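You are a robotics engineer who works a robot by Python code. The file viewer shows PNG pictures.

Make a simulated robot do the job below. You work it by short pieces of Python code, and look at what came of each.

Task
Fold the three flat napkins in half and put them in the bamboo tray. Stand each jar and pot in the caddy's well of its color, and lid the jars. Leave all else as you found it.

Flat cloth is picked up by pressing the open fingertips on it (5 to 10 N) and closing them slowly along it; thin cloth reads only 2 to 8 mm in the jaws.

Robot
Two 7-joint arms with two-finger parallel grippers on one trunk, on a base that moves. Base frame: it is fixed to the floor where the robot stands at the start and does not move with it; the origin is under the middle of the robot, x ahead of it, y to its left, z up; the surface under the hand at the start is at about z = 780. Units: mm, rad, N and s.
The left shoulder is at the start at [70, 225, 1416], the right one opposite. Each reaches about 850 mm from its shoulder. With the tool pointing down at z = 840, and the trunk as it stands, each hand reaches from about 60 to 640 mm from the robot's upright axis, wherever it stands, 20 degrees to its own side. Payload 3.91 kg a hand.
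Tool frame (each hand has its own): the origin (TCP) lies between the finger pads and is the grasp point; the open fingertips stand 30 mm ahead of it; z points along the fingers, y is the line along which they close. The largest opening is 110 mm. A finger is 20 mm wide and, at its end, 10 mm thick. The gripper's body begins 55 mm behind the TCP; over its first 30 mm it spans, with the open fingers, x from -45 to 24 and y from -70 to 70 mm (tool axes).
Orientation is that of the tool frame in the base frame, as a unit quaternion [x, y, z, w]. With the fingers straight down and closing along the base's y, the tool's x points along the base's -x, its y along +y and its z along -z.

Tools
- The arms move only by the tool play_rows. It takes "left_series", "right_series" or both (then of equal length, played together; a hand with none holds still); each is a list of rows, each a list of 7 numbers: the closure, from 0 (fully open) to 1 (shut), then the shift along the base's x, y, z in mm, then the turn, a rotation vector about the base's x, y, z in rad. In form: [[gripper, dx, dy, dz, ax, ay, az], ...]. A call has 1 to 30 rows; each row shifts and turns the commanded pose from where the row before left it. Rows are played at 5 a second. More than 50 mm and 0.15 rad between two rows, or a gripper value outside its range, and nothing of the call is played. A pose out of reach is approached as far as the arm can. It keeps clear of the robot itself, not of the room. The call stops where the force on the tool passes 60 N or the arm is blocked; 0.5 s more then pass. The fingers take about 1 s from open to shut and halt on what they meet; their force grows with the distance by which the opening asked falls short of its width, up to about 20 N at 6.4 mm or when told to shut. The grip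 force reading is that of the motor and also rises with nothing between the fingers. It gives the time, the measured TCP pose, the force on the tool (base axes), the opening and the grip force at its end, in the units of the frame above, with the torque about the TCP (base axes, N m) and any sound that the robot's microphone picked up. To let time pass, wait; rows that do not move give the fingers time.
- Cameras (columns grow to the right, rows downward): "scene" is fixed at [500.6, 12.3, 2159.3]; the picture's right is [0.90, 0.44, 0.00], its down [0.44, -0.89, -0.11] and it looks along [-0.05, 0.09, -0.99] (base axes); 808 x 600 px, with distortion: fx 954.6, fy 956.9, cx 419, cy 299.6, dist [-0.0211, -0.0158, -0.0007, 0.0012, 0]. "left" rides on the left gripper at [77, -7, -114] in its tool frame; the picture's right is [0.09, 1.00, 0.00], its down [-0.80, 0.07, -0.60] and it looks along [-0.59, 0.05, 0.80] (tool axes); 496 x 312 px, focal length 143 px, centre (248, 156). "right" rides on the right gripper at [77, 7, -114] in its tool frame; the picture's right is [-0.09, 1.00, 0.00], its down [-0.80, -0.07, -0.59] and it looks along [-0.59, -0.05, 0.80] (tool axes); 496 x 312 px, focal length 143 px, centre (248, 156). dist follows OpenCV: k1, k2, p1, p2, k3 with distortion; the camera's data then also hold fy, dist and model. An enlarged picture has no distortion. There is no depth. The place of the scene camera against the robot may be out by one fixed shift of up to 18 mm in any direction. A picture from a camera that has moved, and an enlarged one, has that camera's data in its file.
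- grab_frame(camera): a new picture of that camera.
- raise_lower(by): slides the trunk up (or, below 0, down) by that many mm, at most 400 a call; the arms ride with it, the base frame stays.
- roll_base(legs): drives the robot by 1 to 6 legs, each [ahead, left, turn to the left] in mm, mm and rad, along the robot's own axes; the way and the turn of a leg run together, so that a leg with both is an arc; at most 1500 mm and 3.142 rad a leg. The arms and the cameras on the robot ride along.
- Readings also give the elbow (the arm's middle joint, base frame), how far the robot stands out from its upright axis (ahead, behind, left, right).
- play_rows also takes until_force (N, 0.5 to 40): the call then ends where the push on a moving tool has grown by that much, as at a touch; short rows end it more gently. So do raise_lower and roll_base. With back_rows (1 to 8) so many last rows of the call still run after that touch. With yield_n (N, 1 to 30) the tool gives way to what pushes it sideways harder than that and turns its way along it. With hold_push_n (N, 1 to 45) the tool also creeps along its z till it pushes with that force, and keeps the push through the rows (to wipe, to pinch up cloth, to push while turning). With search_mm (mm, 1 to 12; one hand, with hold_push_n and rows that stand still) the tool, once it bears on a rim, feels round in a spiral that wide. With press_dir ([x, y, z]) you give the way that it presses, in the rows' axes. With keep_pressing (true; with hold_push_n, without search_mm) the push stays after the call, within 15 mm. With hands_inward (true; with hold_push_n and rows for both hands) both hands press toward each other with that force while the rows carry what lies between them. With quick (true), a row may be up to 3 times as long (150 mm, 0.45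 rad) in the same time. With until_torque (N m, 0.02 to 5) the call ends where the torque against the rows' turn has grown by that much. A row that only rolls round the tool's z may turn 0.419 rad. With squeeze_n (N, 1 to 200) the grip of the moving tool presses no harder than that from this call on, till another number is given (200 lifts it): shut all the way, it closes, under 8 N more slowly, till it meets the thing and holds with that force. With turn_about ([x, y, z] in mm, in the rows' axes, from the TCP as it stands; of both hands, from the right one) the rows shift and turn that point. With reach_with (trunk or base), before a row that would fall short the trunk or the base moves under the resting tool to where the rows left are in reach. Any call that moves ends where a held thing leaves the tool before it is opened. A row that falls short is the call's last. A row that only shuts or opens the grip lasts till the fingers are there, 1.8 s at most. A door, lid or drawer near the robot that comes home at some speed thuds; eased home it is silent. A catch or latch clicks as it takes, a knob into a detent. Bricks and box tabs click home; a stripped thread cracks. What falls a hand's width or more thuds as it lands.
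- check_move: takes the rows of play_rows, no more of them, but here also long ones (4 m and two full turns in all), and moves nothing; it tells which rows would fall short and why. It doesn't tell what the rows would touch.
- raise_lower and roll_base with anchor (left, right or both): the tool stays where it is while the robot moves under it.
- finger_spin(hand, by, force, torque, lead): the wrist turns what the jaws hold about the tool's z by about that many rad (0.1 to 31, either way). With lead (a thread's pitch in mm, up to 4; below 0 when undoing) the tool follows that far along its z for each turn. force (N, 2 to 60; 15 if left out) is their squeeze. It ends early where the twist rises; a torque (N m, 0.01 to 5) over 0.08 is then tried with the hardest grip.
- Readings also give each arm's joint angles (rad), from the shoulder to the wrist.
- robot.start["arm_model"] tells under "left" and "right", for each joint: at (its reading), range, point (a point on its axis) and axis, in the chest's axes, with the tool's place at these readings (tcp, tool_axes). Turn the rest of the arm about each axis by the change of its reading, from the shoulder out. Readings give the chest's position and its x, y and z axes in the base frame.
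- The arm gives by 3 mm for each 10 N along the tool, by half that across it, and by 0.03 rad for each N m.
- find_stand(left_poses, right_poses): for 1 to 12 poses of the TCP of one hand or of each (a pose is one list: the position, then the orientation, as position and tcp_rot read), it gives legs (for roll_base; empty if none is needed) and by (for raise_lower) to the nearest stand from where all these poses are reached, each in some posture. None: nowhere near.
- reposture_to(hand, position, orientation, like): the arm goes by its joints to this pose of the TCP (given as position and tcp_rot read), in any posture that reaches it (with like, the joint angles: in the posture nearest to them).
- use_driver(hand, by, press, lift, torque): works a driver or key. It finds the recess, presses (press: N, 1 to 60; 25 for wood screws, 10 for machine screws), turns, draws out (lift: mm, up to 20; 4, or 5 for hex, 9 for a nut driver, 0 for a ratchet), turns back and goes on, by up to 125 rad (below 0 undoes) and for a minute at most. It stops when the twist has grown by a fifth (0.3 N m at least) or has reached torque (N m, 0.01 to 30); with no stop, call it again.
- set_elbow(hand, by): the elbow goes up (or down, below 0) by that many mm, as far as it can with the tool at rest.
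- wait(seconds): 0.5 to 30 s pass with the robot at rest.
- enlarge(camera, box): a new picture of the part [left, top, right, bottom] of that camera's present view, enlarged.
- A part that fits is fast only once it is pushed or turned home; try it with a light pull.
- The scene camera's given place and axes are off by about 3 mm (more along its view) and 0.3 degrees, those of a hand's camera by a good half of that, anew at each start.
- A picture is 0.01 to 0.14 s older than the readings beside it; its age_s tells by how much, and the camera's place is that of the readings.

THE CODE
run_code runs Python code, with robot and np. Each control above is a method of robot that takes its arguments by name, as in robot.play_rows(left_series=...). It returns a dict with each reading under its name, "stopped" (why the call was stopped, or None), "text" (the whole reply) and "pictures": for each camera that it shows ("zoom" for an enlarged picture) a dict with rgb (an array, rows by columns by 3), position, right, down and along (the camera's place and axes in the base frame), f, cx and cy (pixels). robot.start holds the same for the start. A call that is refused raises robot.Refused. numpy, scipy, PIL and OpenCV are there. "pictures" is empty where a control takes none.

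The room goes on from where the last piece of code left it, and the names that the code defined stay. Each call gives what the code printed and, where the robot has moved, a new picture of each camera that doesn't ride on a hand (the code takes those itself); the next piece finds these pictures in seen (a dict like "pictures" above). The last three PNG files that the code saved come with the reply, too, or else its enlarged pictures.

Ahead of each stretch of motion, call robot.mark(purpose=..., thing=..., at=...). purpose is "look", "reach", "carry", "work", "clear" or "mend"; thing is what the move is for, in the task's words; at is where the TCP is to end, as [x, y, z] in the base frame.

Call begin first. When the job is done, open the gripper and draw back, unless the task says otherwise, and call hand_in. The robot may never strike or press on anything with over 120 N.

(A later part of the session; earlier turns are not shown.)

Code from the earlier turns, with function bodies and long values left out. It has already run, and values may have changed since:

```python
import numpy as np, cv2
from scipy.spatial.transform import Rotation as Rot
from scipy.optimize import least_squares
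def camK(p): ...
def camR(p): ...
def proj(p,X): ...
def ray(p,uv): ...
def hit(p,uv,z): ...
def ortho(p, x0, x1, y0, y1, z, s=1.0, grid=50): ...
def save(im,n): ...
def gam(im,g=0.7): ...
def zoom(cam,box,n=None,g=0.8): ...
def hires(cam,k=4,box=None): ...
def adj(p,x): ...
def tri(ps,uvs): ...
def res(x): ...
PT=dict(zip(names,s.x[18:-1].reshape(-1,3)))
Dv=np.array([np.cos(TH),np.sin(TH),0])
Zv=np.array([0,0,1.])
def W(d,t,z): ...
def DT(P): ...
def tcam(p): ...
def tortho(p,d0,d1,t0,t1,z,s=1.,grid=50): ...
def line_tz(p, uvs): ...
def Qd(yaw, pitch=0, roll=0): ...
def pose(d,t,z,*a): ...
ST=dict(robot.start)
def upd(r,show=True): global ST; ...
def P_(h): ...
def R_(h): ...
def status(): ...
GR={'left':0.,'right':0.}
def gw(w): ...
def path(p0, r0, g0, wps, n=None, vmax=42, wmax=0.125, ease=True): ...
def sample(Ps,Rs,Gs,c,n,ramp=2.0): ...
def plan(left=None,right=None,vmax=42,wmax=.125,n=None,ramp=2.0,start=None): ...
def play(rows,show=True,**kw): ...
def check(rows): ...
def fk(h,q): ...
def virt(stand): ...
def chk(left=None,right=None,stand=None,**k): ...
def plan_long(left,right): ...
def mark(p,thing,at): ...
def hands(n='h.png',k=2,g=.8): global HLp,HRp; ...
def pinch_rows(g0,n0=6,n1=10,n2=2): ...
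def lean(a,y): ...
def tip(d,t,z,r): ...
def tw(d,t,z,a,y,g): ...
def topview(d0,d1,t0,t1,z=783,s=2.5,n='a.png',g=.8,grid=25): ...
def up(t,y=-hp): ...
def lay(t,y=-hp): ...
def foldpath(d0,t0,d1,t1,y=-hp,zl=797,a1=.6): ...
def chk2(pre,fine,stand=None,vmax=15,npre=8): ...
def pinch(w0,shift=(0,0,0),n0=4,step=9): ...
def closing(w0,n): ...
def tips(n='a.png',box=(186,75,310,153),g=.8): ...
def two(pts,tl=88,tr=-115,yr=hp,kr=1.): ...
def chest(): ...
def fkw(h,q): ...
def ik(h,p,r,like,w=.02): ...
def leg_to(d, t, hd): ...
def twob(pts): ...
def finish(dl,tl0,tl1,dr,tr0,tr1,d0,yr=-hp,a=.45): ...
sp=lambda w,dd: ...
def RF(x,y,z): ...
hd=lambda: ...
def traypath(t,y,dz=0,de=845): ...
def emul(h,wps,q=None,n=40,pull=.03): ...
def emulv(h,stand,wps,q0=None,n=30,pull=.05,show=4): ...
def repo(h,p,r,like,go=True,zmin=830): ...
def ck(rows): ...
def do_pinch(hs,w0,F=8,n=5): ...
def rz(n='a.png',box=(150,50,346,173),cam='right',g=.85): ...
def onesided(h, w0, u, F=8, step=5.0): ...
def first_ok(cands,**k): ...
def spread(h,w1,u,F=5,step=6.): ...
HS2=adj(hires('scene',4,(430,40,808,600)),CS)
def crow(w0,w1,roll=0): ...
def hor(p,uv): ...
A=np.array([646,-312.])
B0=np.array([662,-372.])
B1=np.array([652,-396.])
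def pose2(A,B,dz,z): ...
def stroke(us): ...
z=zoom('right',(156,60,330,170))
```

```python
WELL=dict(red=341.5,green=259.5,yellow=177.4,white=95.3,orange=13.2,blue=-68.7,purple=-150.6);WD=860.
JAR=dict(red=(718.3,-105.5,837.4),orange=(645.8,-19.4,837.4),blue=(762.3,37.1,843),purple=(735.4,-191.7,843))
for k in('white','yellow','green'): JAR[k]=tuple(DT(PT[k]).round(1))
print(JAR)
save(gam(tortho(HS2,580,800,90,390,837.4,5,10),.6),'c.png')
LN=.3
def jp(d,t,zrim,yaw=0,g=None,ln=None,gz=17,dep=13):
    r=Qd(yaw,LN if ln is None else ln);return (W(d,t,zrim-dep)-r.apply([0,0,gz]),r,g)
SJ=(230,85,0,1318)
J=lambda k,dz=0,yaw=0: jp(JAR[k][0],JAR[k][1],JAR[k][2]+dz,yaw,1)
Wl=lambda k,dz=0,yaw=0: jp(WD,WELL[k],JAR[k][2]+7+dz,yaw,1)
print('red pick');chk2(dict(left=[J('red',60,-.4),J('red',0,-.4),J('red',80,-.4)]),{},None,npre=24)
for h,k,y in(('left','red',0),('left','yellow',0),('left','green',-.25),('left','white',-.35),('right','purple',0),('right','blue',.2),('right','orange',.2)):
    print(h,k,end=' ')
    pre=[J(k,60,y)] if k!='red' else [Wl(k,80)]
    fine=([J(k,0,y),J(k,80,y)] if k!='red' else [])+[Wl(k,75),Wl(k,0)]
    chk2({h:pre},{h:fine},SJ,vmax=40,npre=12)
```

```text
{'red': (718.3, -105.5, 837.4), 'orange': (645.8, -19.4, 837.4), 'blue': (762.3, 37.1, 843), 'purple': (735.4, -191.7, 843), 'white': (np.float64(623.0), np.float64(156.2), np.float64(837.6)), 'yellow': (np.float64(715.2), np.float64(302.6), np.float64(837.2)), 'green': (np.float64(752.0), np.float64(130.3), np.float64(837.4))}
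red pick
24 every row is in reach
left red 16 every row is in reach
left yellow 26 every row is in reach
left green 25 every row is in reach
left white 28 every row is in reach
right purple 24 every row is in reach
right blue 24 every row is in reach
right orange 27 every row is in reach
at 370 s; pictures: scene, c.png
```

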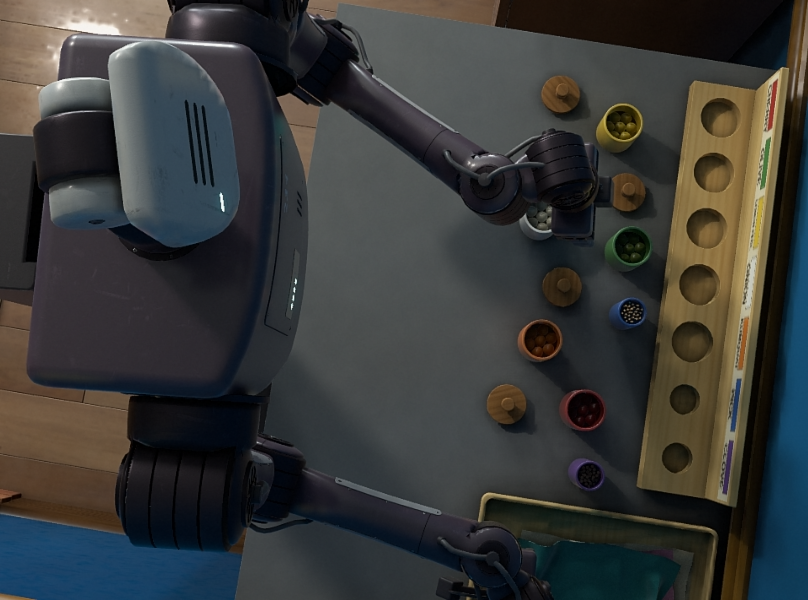

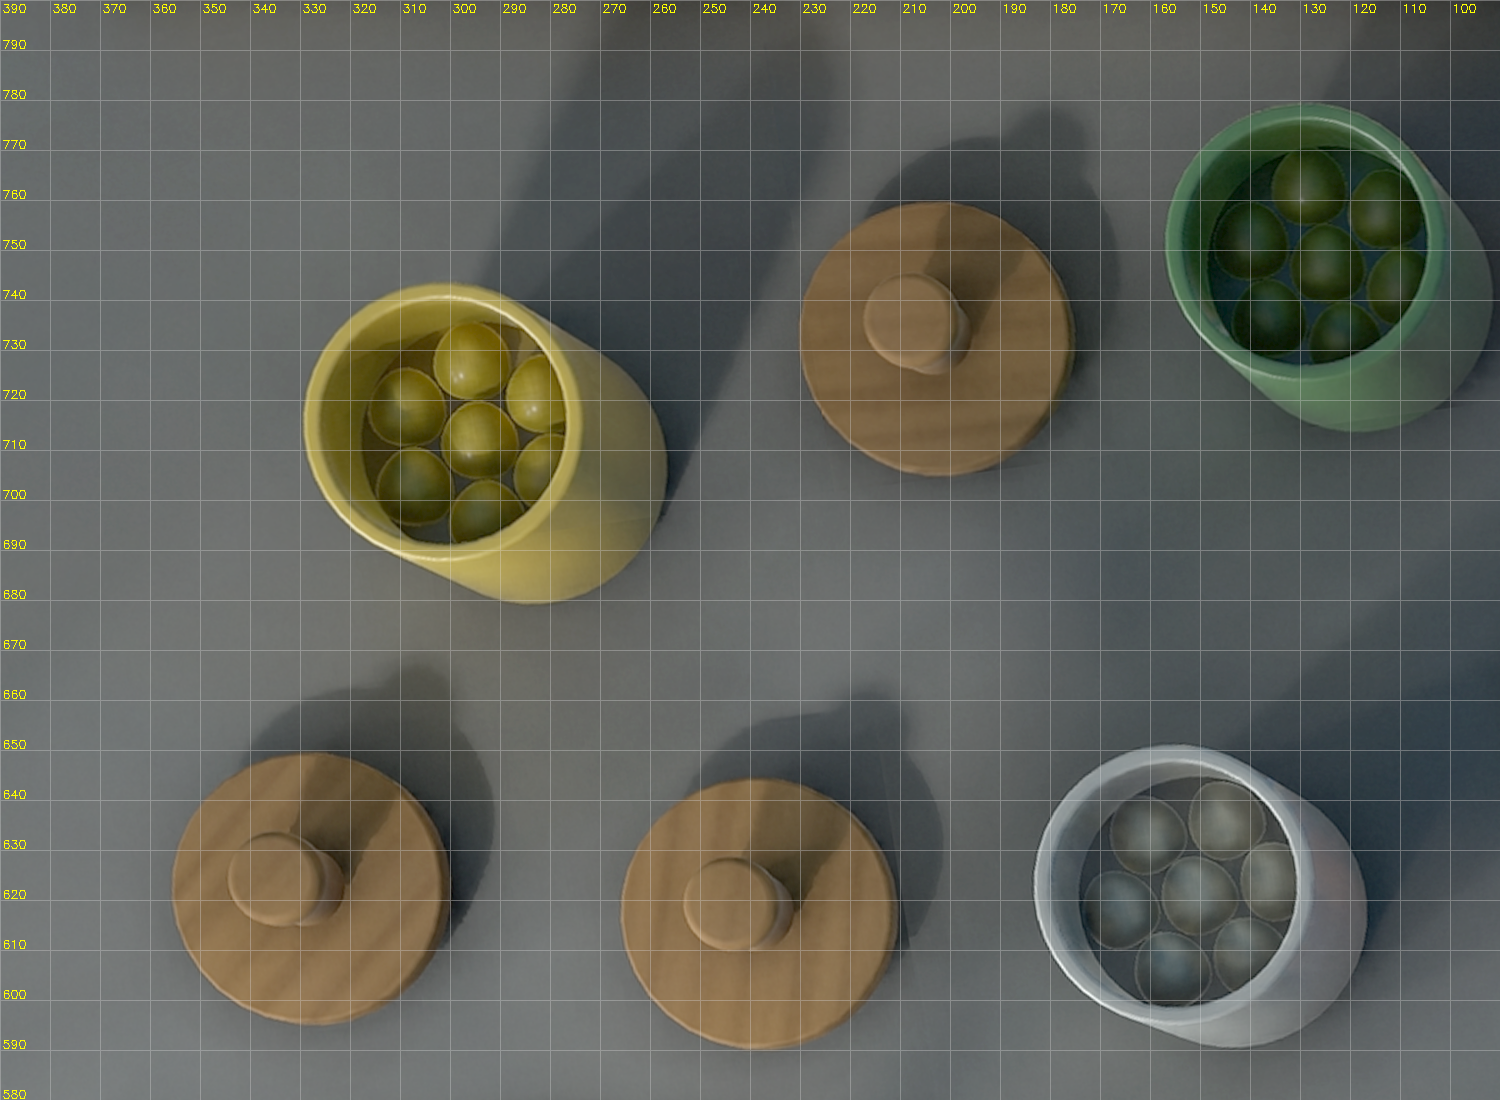

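```python
JAR.update(yellow=(715.4,301.9,837.4),white=(623.1,155.7,837.4),green=(751.7,129.7,837.4))
mark('reach','red jar',J('red',0,-.4)[0])
yr_=-.4
def G(w,g): return (w[0],w[1],g)
rows=first_ok([dict(left=[G(jp(685,90,915,-.05),gw(74)),G(jp(708,-60,900,-.33),gw(72)),G(J('red',40,yr_),gw(72))],
                    right=[tw(650,-352,812,.06,np.radians(4),gw(74)),tw(680,-352,860,.24,.05,gw(66)),tw(715,-350,885,.3,np.radians(5),gw(56))])],vmax=36)
if rows:
    play(rows)
    HR=hires('right',3,(80,40,420,190))
    save(gam(tortho(HR,600,800,-470,-230,795,4,20),.55),'a.png')
    HL=hires('left',4,(170,70,330,180))
    save(gam(np.hstack([tortho(HL,670,770,-155,-55,837.4,8,10),tortho(HL,670,770,-155,-55,780.5,8,10)]),.55),'b.png')
    p=topview(600,940,-400,-220,795,3.5,'c.png',.5,20)
```

```text
9 every row is in reach
t 374.5 stopped None base dt [214. -15.] head 5.1 chest z 1317.5
  left [ 714.3 -104.4  880.4] yaw -22.9 z [ 0.273 -0.118 -0.955] w 73.8 g 0.1 F [ 0.7  0.9 -0.4] elb [ 413.  170. 1061.] q [ 0.47 -0.15 -0.78  1.22 -0.58 -1.33  0.9 ]
  right [ 705.5 -351.7  907.4] yaw 5.4 z [ 0.288 -0.    -0.958] w 55.7 g 0.0 F [ 1.   1.2 -0.7] elb [ 335. -218. 1019.] q [ 0.05 -0.06  0.33  1.83  0.7  -1.56 -1.04]
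at 375 s; pictures: scene, a.png, b.png, c.png
```

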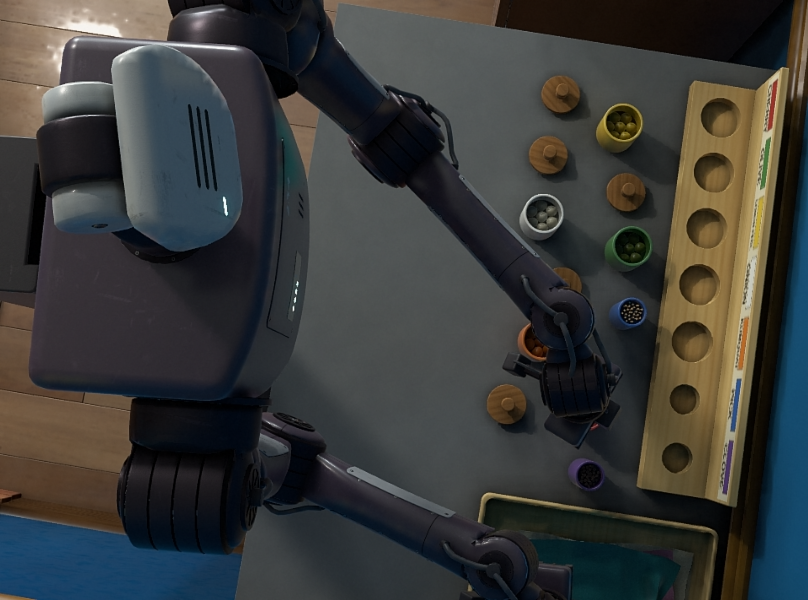

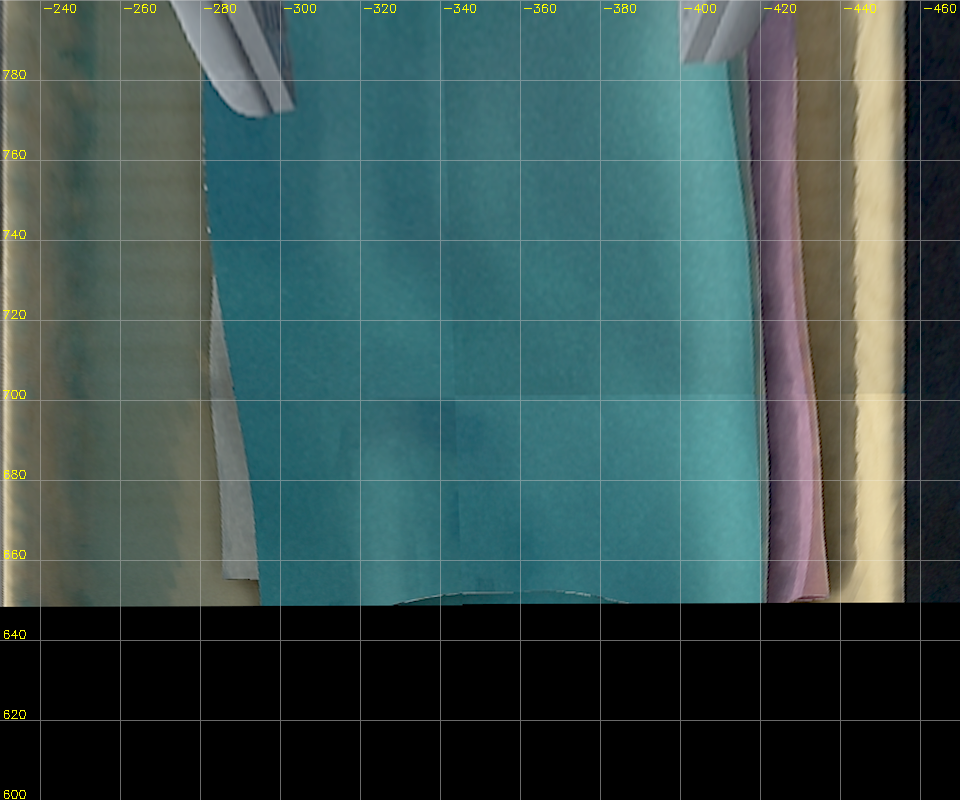

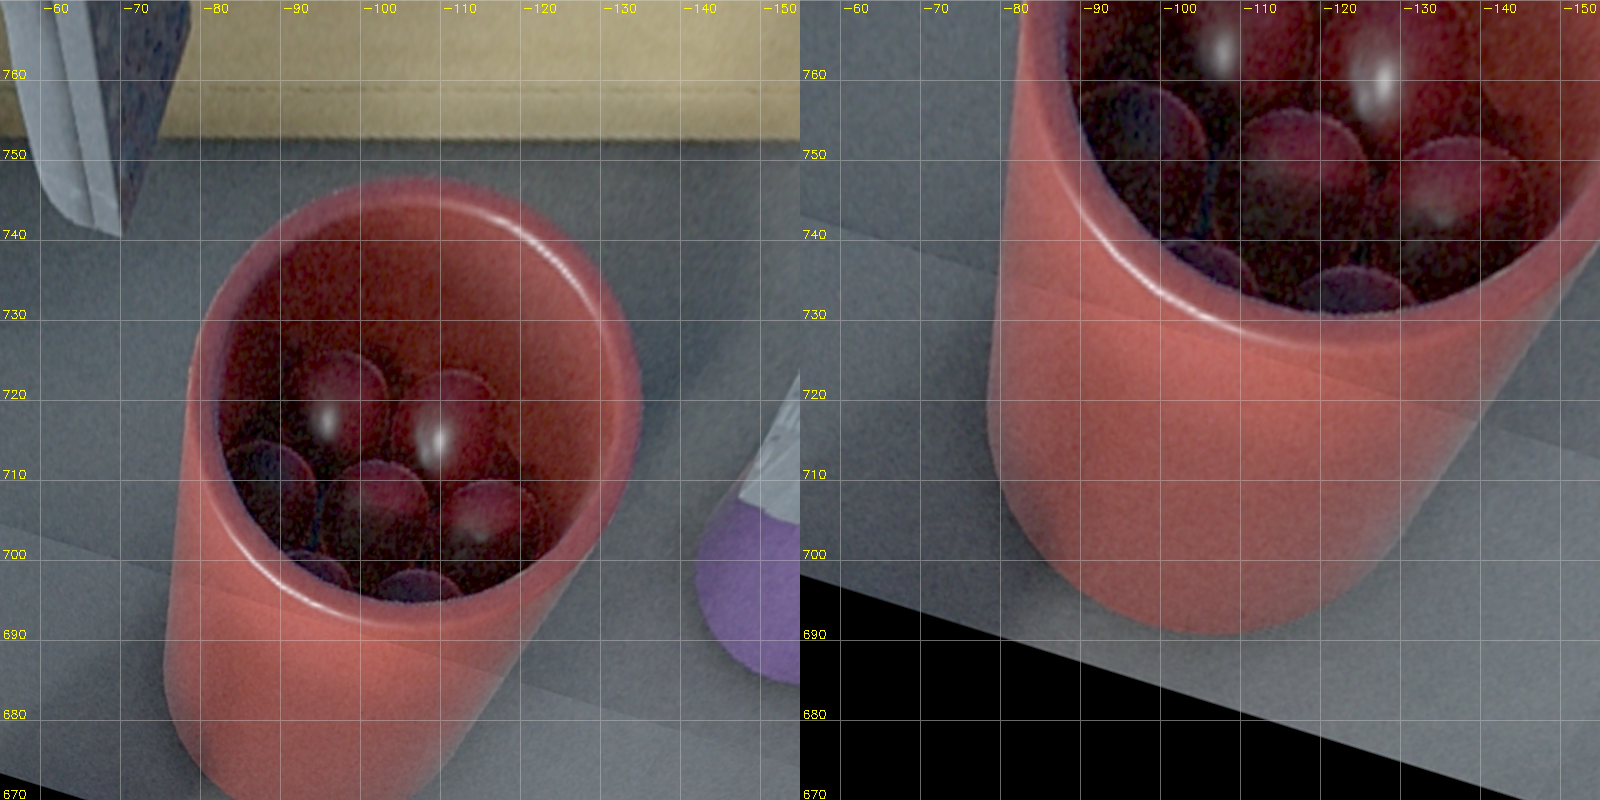

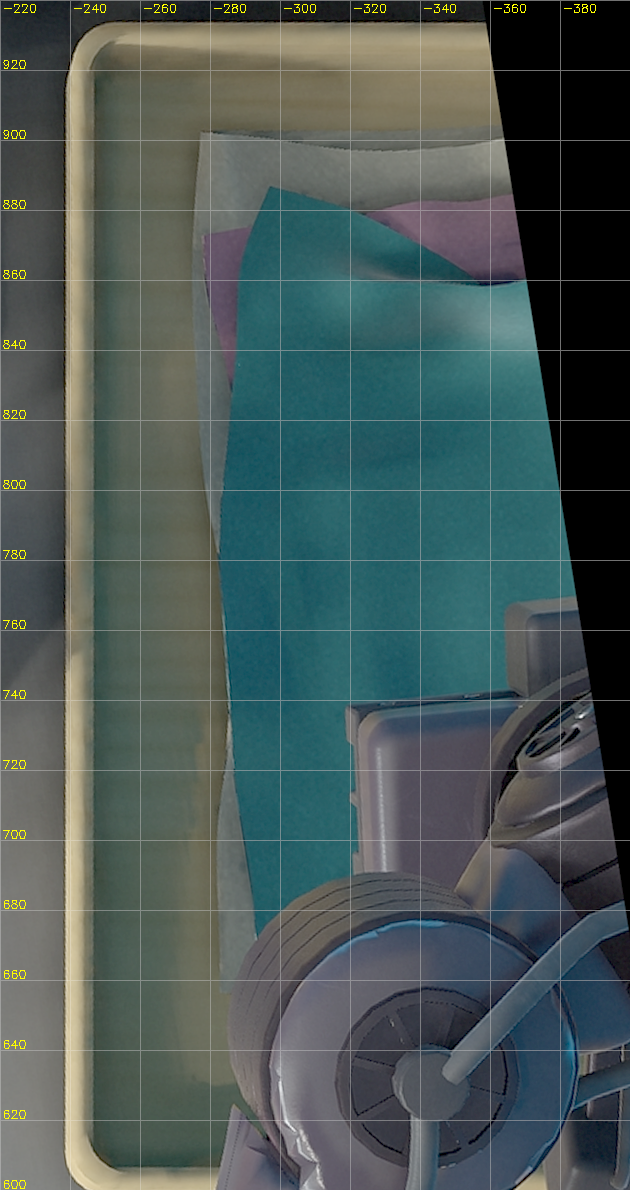

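```python
JAR['red']=(718.8,-106.4,838)
w=J('red',0,yr_)
play(plan(left=[G(w,gw(72))],vmax=16),False)
print(DT(P_('left')-w[0]).round(1))
r=play({'left_series':[[gw(46),0,0,0,0,0,0]]*2})
HL=hires('left',4,(170,70,330,180))
save(gam(np.hstack([tortho(HL,670,770,-155,-55,838.6,8,10),tortho(HL,670,770,-155,-55,780.5,8,10)]),.55),'b.png')
```

```text
[-0.1 -0.3  0.3]
t 376.7 stopped None base dt [214. -15.] head 5.1 chest z 1317.5
  left [ 714.2 -104.4  841.6] yaw -22.8 z [ 0.27  -0.115 -0.956] w 55.2 g 19.0 F [0.2 0.4 0.7] elb [ 418.  174. 1063.] q [ 0.49 -0.13 -0.85  1.12 -0.51 -1.21  0.88]
  right [ 705.6 -351.6  907.5] yaw 5.4 z [ 0.288 -0.    -0.958] w 55.7 g 0.1 F [ 1.1  1.1 -0.7] elb [ 335. -218. 1019.] q [ 0.05 -0.06  0.33  1.83  0.7  -1.56 -1.04]
at 377 s; pictures: scene, b.png
```

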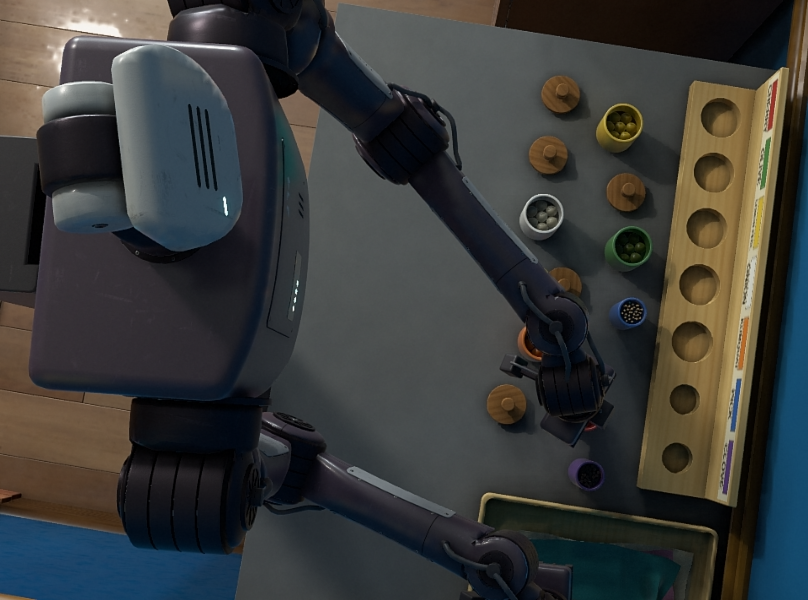

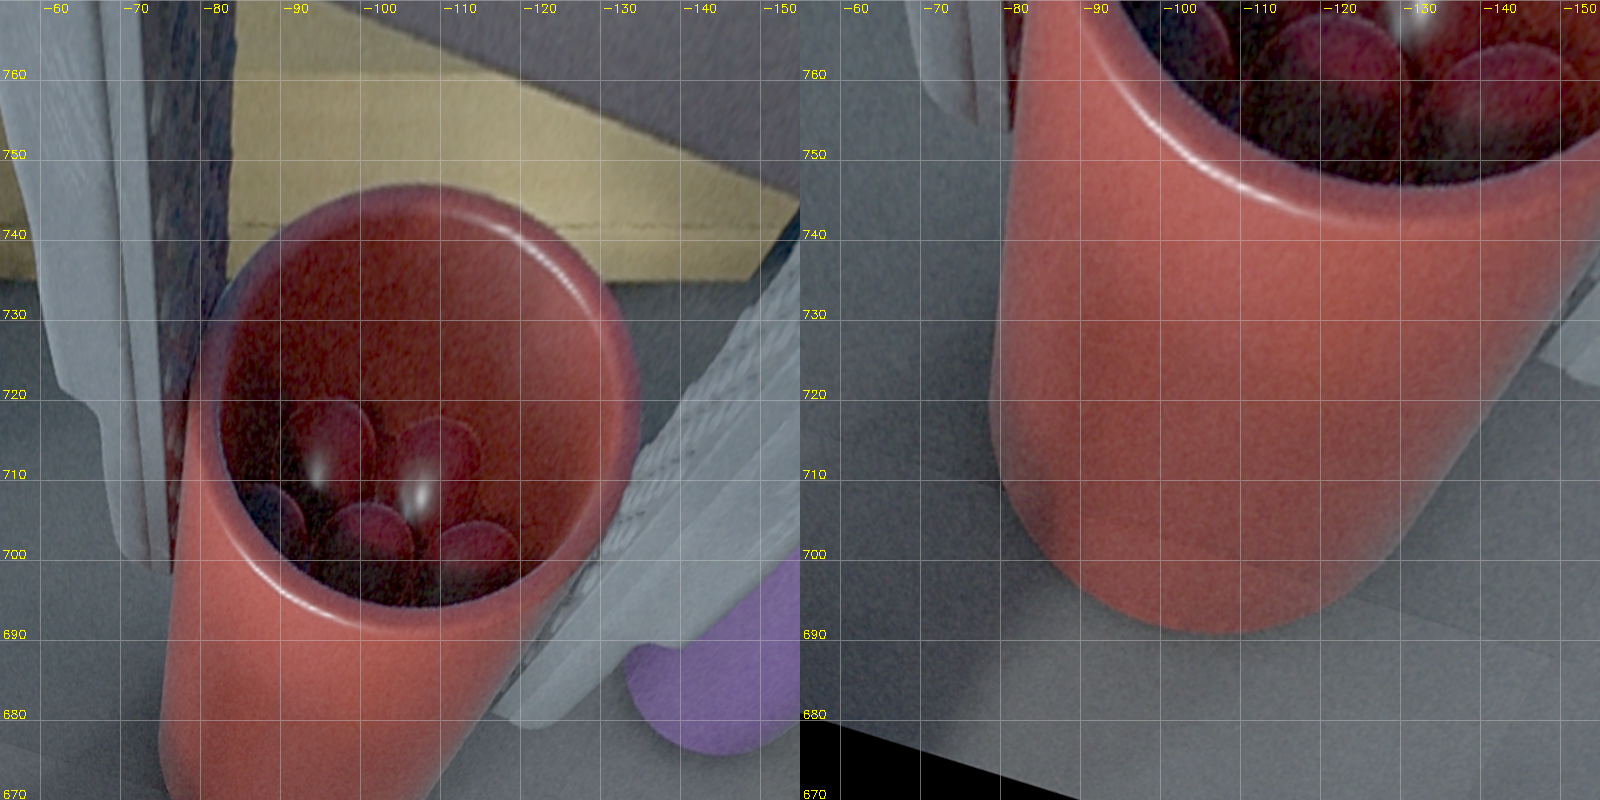

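```python
HOLD={}
def grabbed(h,d,t,z): HOLD[h]=R_(h).inv().apply(W(d,t,z)-P_(h))   # the thing's bottom centre in the tool frame
def held(h): return P_(h)+R_(h).apply(HOLD[h])
def hp_(h,d,t,z,yaw=0,ln=None):
    r=Qd(yaw,LN if ln is None else ln);return (W(d,t,z)-r.apply(HOLD[h]),r,None)
grabbed('left',718.9,-106.6,780.5);print(HOLD)
v=virt(SJ)
mark('carry','red jar',hp_('left',860,341.5,787)[0])
rows=first_ok([dict(left=[hp_('left',719,-106,825,-.4),hp_('left',730,-60,868,-.33),hp_('left',775,150,868,-.08),v(*hp_('left',848,341.5,852,0))])],vmax=36)
if rows:
    play(rows)
    print(leg_to(230,85,0))
    upd(robot.roll_base(legs=[leg_to(230,85,0)]))
    print(DT(held('left')))
    HL=hires('left',4,(130,50,370,180))
    zb=DT(held('left'))[2]
    save(gam(np.hstack([tortho(HL,800,900,290,400,806,8,10),tortho(HL,800,900,290,400,zb,8,10)]),.6),'b.png')
    save(gam(tortho(HL,780,920,130,420,806,5,10),.6),'a.png')
```

```text
{'left': array([12.92763054, -0.10685891, 59.94362052])}
15 every row is in reach
t 380.3 stopped None base dt [214. -15.] head 5.1 chest z 1317.5
  left [800.5 295.8 912.5] yaw 5.0 z [ 0.297  0.028 -0.954] w 55.2 g 19.0 F [-0.8  0.9 -1.2] elb [ 405.  278. 1060.] q [ 0.45  0.16  0.07  1.3  -0.9  -1.38  0.8 ]
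  right [ 705.4 -350.9  908.7] yaw 5.4 z [ 0.288 -0.002 -0.958] w 55.7 g 0.0 F [ 1.4 -1.1  1.5] elb [ 335. -218. 1019.] q [ 0.05 -0.06  0.33  1.83  0.7  -1.57 -1.04]
[20.833057198440926, 99.49775408751138, -0.08954869790896963]
t 382.1 stopped None base dt [228.  83.] head -0.0 chest z 1317.5
  left [841.9 344.6 911.9] yaw 0.1 z [ 0.298  0.002 -0.955] w 55.2 g 18.5 F [-0.9  2.8 -1.9] elb [ 446.  361. 1060.] q [ 0.45  0.16  0.07  1.3  -0.9  -1.38  0.8 ]
  right [ 691.2 -291.7  908.5] yaw 0.4 z [ 0.288 -0.027 -0.957] w 55.7 g 0.1 F [ 1.7 -0.6 -0.7] elb [ 333. -128. 1019.] q [ 0.05 -0.06  0.33  1.83  0.7  -1.56 -1.04]
[847.4727431  344.52644607 850.82854369]
at 382 s; pictures: scene, b.png, a.png
```

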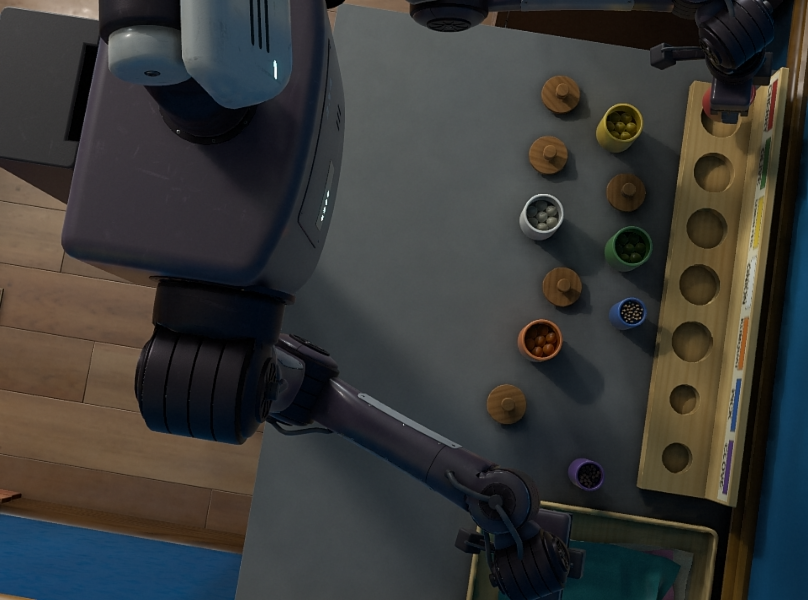

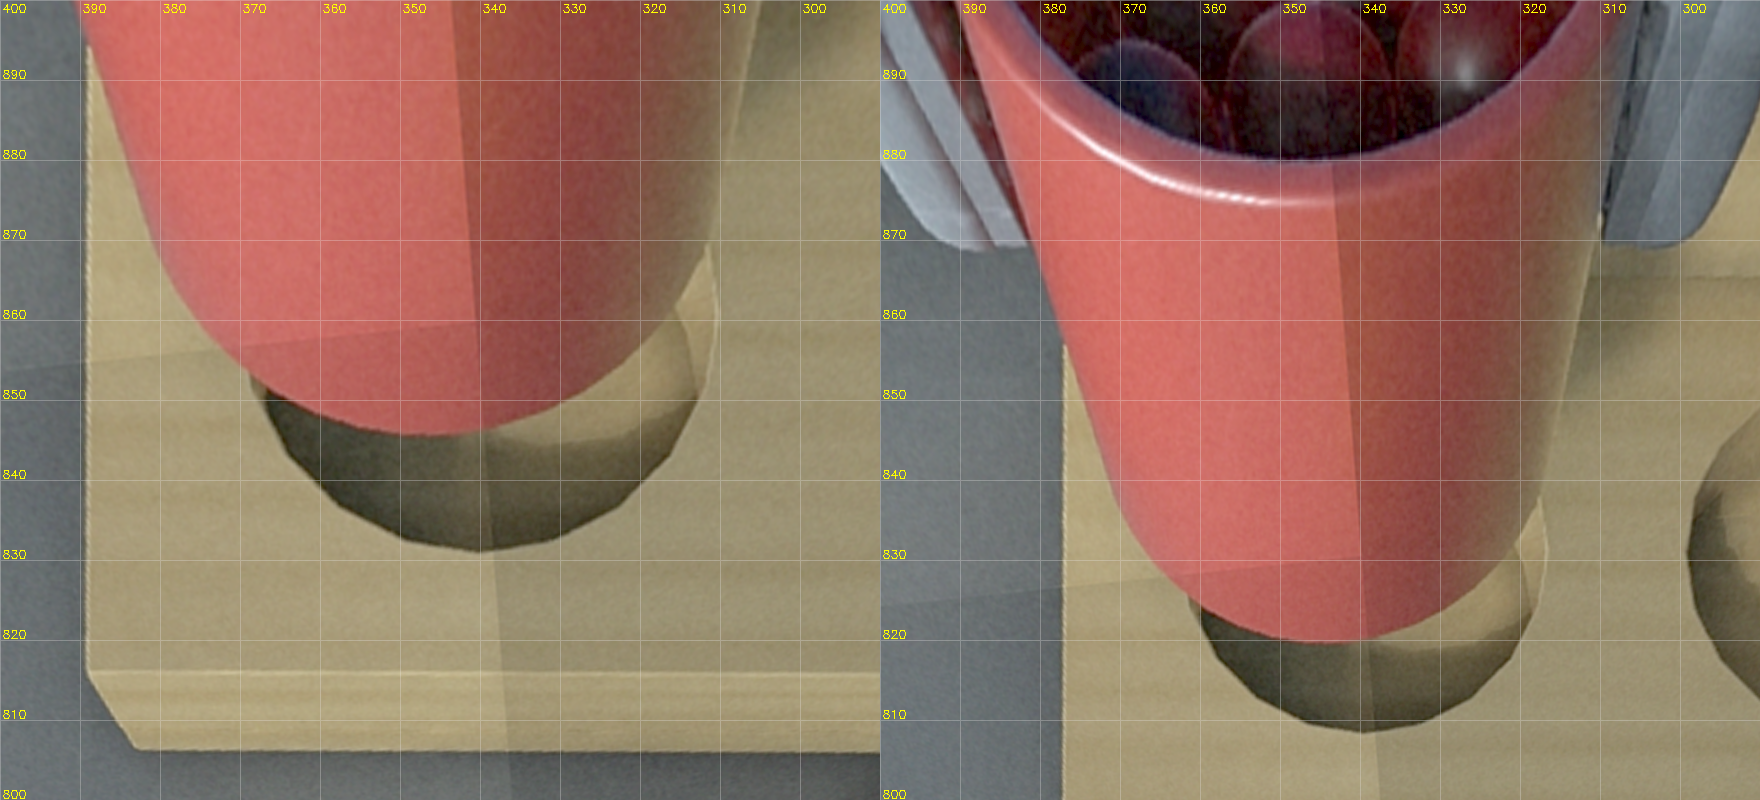

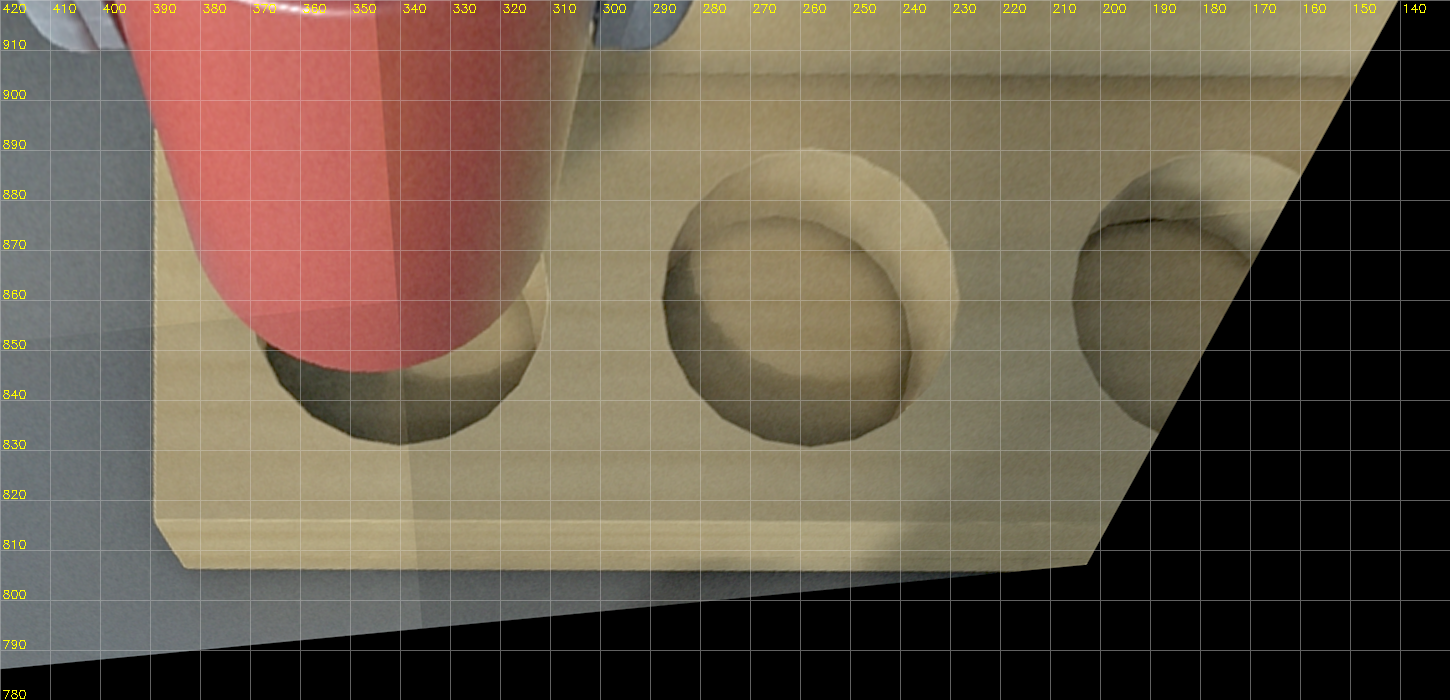

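```python
def lower_in(h,d,t,zend=784.,F=7,yaw=0,ln=None):
    w=hp_(h,d,t,zend,yaw,ln);b=DT(held(h))
    dp=W(d-b[0],t-b[1],0);dr=(w[1]*R_(h).inv()).as_rotvec()
    print('before',b.round(1),'rot err',DT(dr).round(3))
    # first row: rest of the centring; then straight down
    n=int(np.ceil((b[2]-zend)/5));dz=(zend-b[2])/n
    w0=hp_(h,d,t,b[2]+dz*.4,yaw,ln)
    rows=[[GR[h]]+list(map(float,w0[0]-P_(h)))+list(map(float,dr))]+[[GR[h],0,0,float(dz*(n-.4)/(n-1)),0,0,0]]*(n-1)
    r=play({h+'_series':rows},False,until_force=F)
    print('after',DT(held(h)).round(1),'F',DT(ST[h+'_force']).round(1),'w',ST[h+'_gripper_width'],r['stopped'])
    return r
play(plan(left=[hp_('left',857,341,832),hp_('left',860.7,340,813)],vmax=16),False)
r=lower_in('left',860.7,340)
print(r['text'][-400:])
z=zoom('left',(166,70,330,173));save(gam(cv2.resize(z['rgb'],None,fx=2.5,fy=2.5,interpolation=cv2.INTER_CUBIC),.7),'z.png')
```

```text
before [860.4 340.  813.3] rot err [-0.001  0.003 -0.002]
after [861.9 339.4 788.4] F [0.3 1.7 0.3] w 55.2 stopped in row 6 (left hand): the force on the tool changed by as much as was asked; the commanded pose now lies on the row's line, as far along as the tool got
own, up): [-813.0, 127.0]
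robot x, y, heading: [193.8, 146.3, 0.298]
stands out: [650.0, 260.0, 360.0, 430.0]
chest position: [198.7, 150.1, 1317.4]
chest axes: [[0.9557, 0.2943, -0.0038], [-0.2943, 0.9557, -0.0001], [0.0036, 0.0012, 1.0]]
stopped in row 6 (left hand): the force on the tool changed by as much as was asked; the commanded pose now lies on the row's line, as far along as the tool got
at 385 s; pictures: scene, z.png
```

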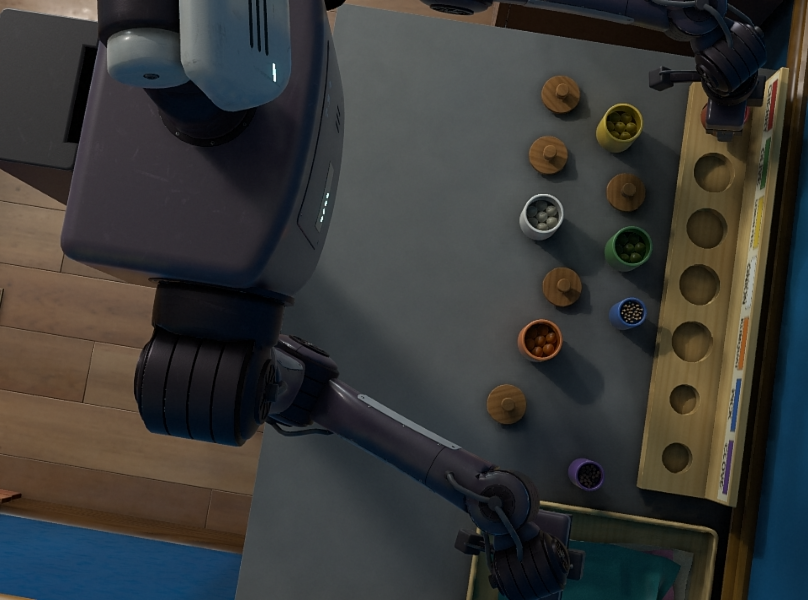

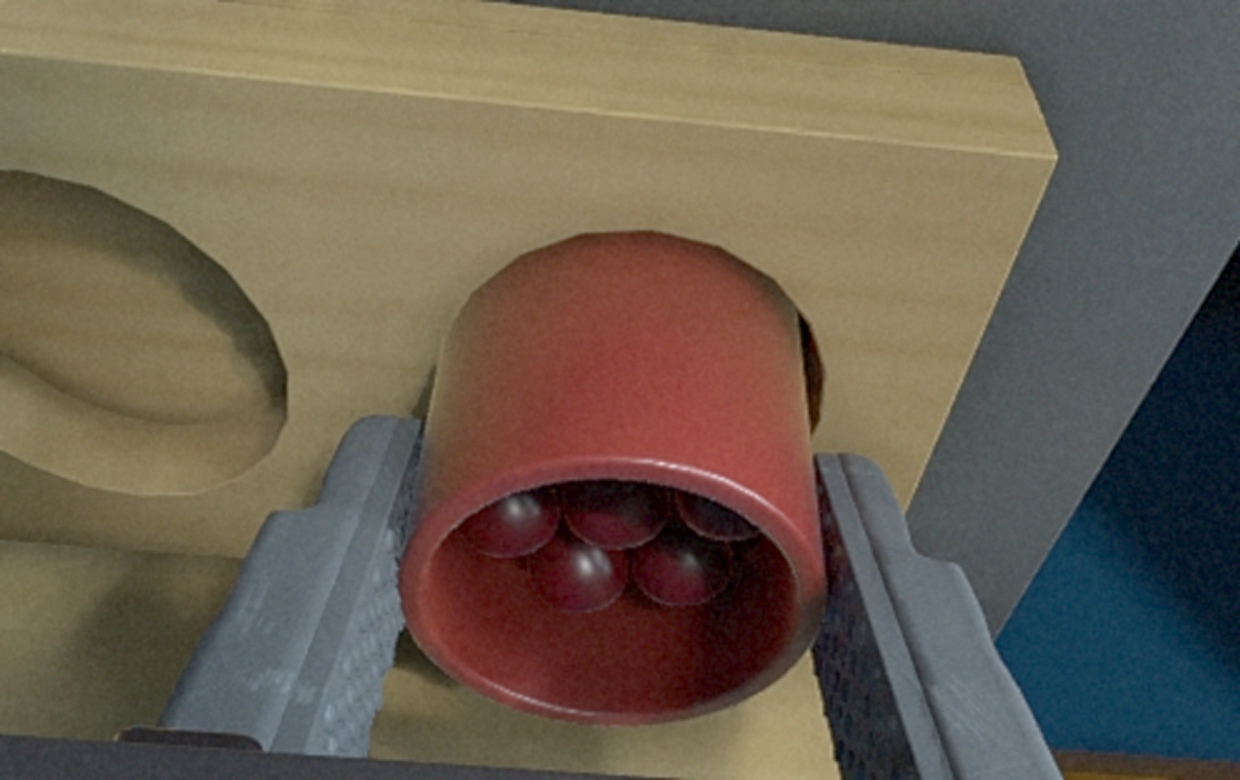

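```python
from scipy.ndimage import map_coordinates, gaussian_filter
def fitc(p,d,t,z,r,a0=100,a1=260,rng=3.,fixr=True,n=60,show=None):
    # circle at height z; angles in the table plane from +d toward +t
    im=np.stack([gaussian_filter(p['rgb'][...,k].astype(float),1.0) for k in range(3)],-1)
    c=np.array([d,t],float)
    for it in range(2):
        A=np.radians(np.linspace(a0,a1,n));rs=r+np.arange(-rng,rng+.01,.1);pts=[];wt=[]
        for a in A:
            X=np.array([W(c[0]+q*np.cos(a),c[1]+q*np.sin(a),z) for q in rs]);uv=proj(p,X)
            pr=np.stack([map_coordinates(im[...,k],[uv[:,1]-.5,uv[:,0]-.5],order=1) for k in range(3)],-1)
            g=np.linalg.norm(np.gradient(pr,axis=0),axis=1);i=int(np.argmax(g))
            pts.append(c+rs[i]*np.array([np.cos(a),np.sin(a)]));wt.append(g[i])
        pts=np.array(pts)
        f=lambda x:np.linalg.norm(pts-x[:2],axis=1)-(r if fixr else x[2])
        s=least_squares(f,np.r_[c,r],loss='cauchy',f_scale=.25);c=s.x[:2];rng=min(rng,1.5)
        if not fixr: r=s.x[2]
    res=f(s.x);return c,r,float(np.mean(np.abs(res)<.4))
def cam(h,box=(166,60,330,175)): return hires(h,4,box)
OFF=np.array([.55,-1.35])
for k in('yellow','green','white','orange','blue','purple'): JAR[k]=(JAR[k][0]+OFF[0],JAR[k][1]+OFF[1],JAR[k][2]+.6)
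def cur(h,dz,g=None,dd=0): return (P_(h)+Zv*dz+Dv*dd,R_(h),g)
mark('clear','red jar',P_('left')+Zv*38)
play({'left_series':[[gw(67),0,0,0,0,0,0]]},False)
mark('reach','yellow jar',J('yellow')[0])
rows=first_ok([dict(left=[cur('left',30,gw(68),-3),G(jp(800,325,892),gw(71)),G(J('yellow',38),gw(72)),G(J('yellow',0),gw(72))])],vmax=26)
play(rows,False);print(DT(P_('left')-J('yellow')[0]).round(1))
r=play({'left_series':[[gw(46),0,0,0,0,0,0]]*2})
HL=cam('left');print(fitc(HL,*JAR['yellow'][:2],780.5,27.9,115,245),fitc(HL,*JAR['yellow'][:2],838.6,28,-60,60))
d_,t_=[int(round(a,-1)) for a in JAR['yellow'][:2]]
save(gam(np.hstack([tortho(HL,d_-50,d_+50,t_-50,t_+50,838.6,7,10),tortho(HL,d_-50,d_+50,t_-50,t_+50,780.5,7,10)]),.55),'b.png')
```

```text
10 every row is in reach
[-1.1  0.5 -0.2]
t 390.3 stopped None base dt [228.  83.] head -0.0 chest z 1317.5
  left [710.9 300.9 841.3] yaw -0.3 z [ 0.289  0.004 -0.957] w 55.4 g 19.1 F [-0.6  1.5  0.7] elb [ 320.  382. 1026.] q [ 0.01  0.25 -0.08  1.68 -0.8  -1.28  0.92]
  right [ 690.8 -292.5  908.3] yaw 0.4 z [ 0.288 -0.027 -0.957] w 55.7 g 0.1 F [2.  0.1 0.5] elb [ 334. -128. 1019.] q [ 0.05 -0.06  0.33  1.82  0.7  -1.56 -1.04]
(array([717.18834546, 300.47727779]), 27.9, 1.0) (array([717.71911732, 300.64195729]), 28, 0.75)
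at 390 s; pictures: scene, b.png
```

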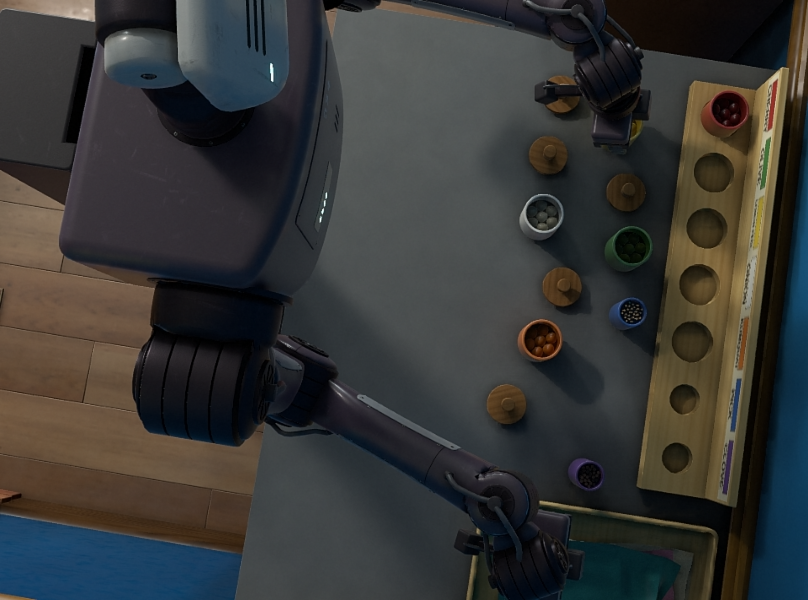

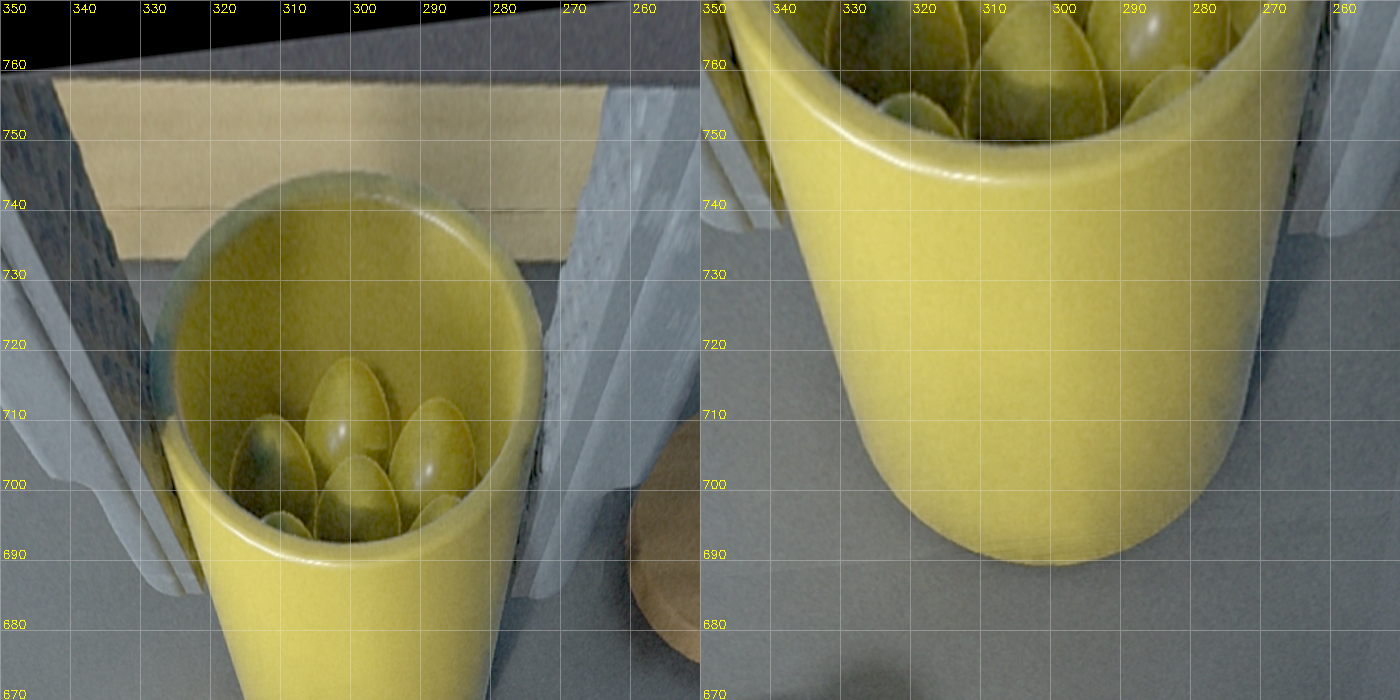

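```python
RG={}
def grabbed(h,d,t,z):
    HOLD[h]=R_(h).inv().apply(W(d,t,z)-P_(h));y=DT(R_(h).as_matrix()[:,1]);RG[h]=Rot.from_euler('z',-np.arctan2(-y[0],y[1]))*R_(h)
def hp_(h,d,t,z,yaw=0,ln=None):
    r=Rot.from_euler('z',yaw)*RG[h];return (W(d,t,z)-r.apply(HOLD[h]),r,None)
def aim(h,k,rj,rw,n='b.png'):
    # measures well and held thing in one hand picture; gives the well's centre
    p=cam(h);b=DT(held(h))
    cj,_,qj=fitc(p,b[0],b[1],b[2],rj,130,230,rng=2)
    cw,_,qw=fitc(p,WD+OFF[0],WELL[k]+OFF[1],806,rw,125,235,rng=2.5)
    print('held',b.round(1),'seen',cj.round(1),round(qj,2),'| well',cw.round(1),round(qw,2))
    t_=int(round(WELL[k],-1))
    im=gam(tortho(p,810,900,t_-50,t_+50,806,7,10),.6).copy()
    cv2.circle(im,(int((t_+50-cw[1])*7),int((900-cw[0])*7)),int(rw*7),(0,255,0),1);save(im,n)
    ok=qj>.6 and qw>.6 and np.linalg.norm(cj-b[:2])<2.5
    if ok: HOLD[h]=R_(h).inv().apply(W(cj[0],cj[1],b[2])-P_(h))
    return cw,ok
grabbed('left',717.2,300.5,780.5)
tw_=WELL['yellow']+OFF[1]
mark('carry','yellow jar',hp_('left',860.5,tw_,788.5)[0])
rows=first_ok([dict(left=[hp_('left',720,298,812),hp_('left',770,255,836),hp_('left',845,188,834),hp_('left',860,tw_,820)])],vmax=28)
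play(rows,False)
cw,ok=aim('left','yellow',27.9,29.5)
if ok: r=lower_in('left',*cw,zend=785.5)
```

```text
10 every row is in reach
held [859.8 176.7 819.1] seen [859.7 176.5] 1.0 | well [860.2 176.6] 1.0
before [859.7 176.5 819.1] rot err [-0.     0.004 -0.003]
after [860.9 176.4 788.5] F [-0.9  1.5  5.6] w 55.4 None
at 395 s; pictures: scene, b.png
```

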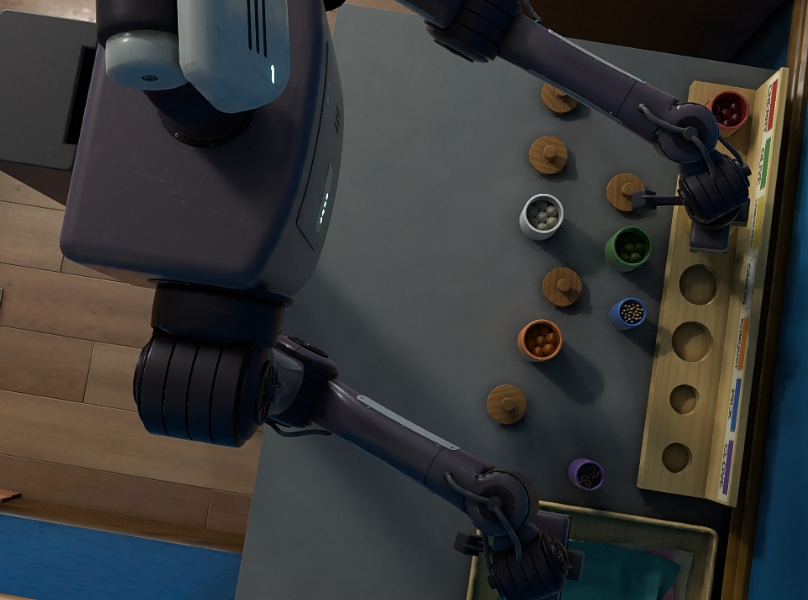

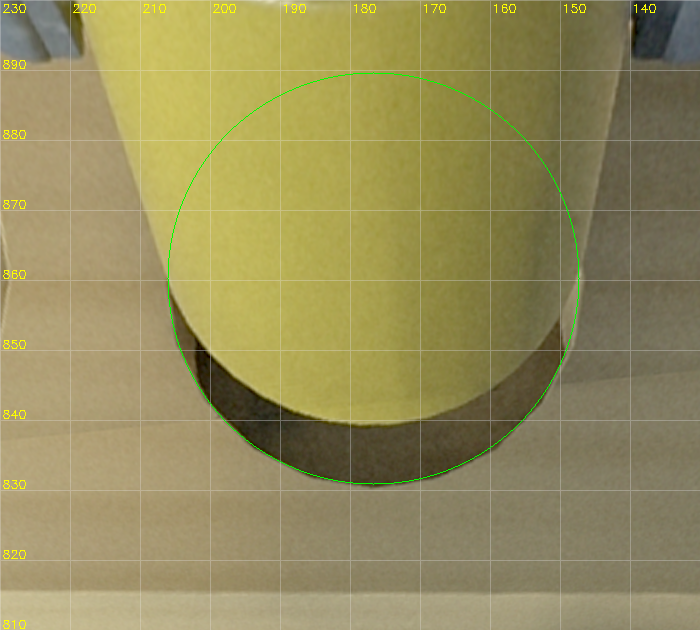

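```python
def release(h,thing,w):
    mark('clear',thing,P_(h)+Zv*32);play({h+'_series':[[gw(w),0,0,0,0,0,0]]},False)
def take(h,k,thing,via,yaw,wo,wg,rj):
    mark('reach',thing,J(k,0,yaw)[0])
    rows=first_ok([{h:via+[G(J(k,38,yaw),gw(wo)),G(J(k,0,yaw),gw(wo))]}],vmax=26)
    play(rows,False);print('off',DT(P_(h)-J(k,0,yaw)[0]).round(1),'F',DT(ST[h+'_force']).round(1))
    play({h+'_series':[[gw(wg),0,0,0,0,0,0]]*2},False)
    p=cam(h);a=np.degrees(yaw)
    c,_,q=fitc(p,*JAR[k][:2],780.5,rj,120+a,240+a);print('w',ST[h+'_gripper_width'],'g',ST[h+'_grasp_force'],'seen',c.round(1),round(q,2),'expected',np.round(JAR[k][:2],1))
    grabbed(h,c[0],c[1],780.5)
    return q>.6 and abs(ST[h+'_gripper_width']-2*rj)<3 and np.linalg.norm(c-JAR[k][:2])<3.5
def put(h,k,thing,via,rj,rw):
    t_=WELL[k]+OFF[1]+.3
    mark('carry',thing,hp_(h,860.5,t_,788.5)[0])
    rows=first_ok([{h:[hp_(h,*a) for a in via]+[hp_(h,860,t_,820)]}],vmax=28)
    play(rows,False)
    cw,ok=aim(h,k,rj,rw)
    if ok: lower_in(h,cw[0]-.4,cw[1],zend=785.5)
    return ok and abs(DT(held(h))[2]-788.5)<1.5
release('left','yellow jar',67)
ok=take('left','green','green jar',[cur('left',30,gw(68),-3),G(jp(805,152,892,-.12),gw(71))],-.25,72,46,27.9)
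if ok: print(put('left','green','green jar',[(752,131,812,-.25),(768,190,836,-.15),(815,250,838,-.03),(852,258,833,0)],27.9,29.5))
```

```text
9 every row is in reach
off [-0.6 -0.4 -3.1] F [1.2 0.9 0.9]
w 55.4 g 19.8 seen [752.5 126.8] 0.98 expected [752.2 128.4]
10 every row is in reach
held [860.4 257.4 820.4] seen [860.2 257.4] 0.93 | well [860.6 258.5] 1.0
before [860.2 257.4 820.4] rot err [ 0.002  0.006 -0.001]
after [860.6 258.7 788.5] F [-1.7  1.8 -0.9] w 55.4 stopped in row 7 (left hand): the force on the tool changed by as much as was asked; the commanded pose now lies on the row's line, as far along as the tool got
True
at 405 s; pictures: scene, b.png
```

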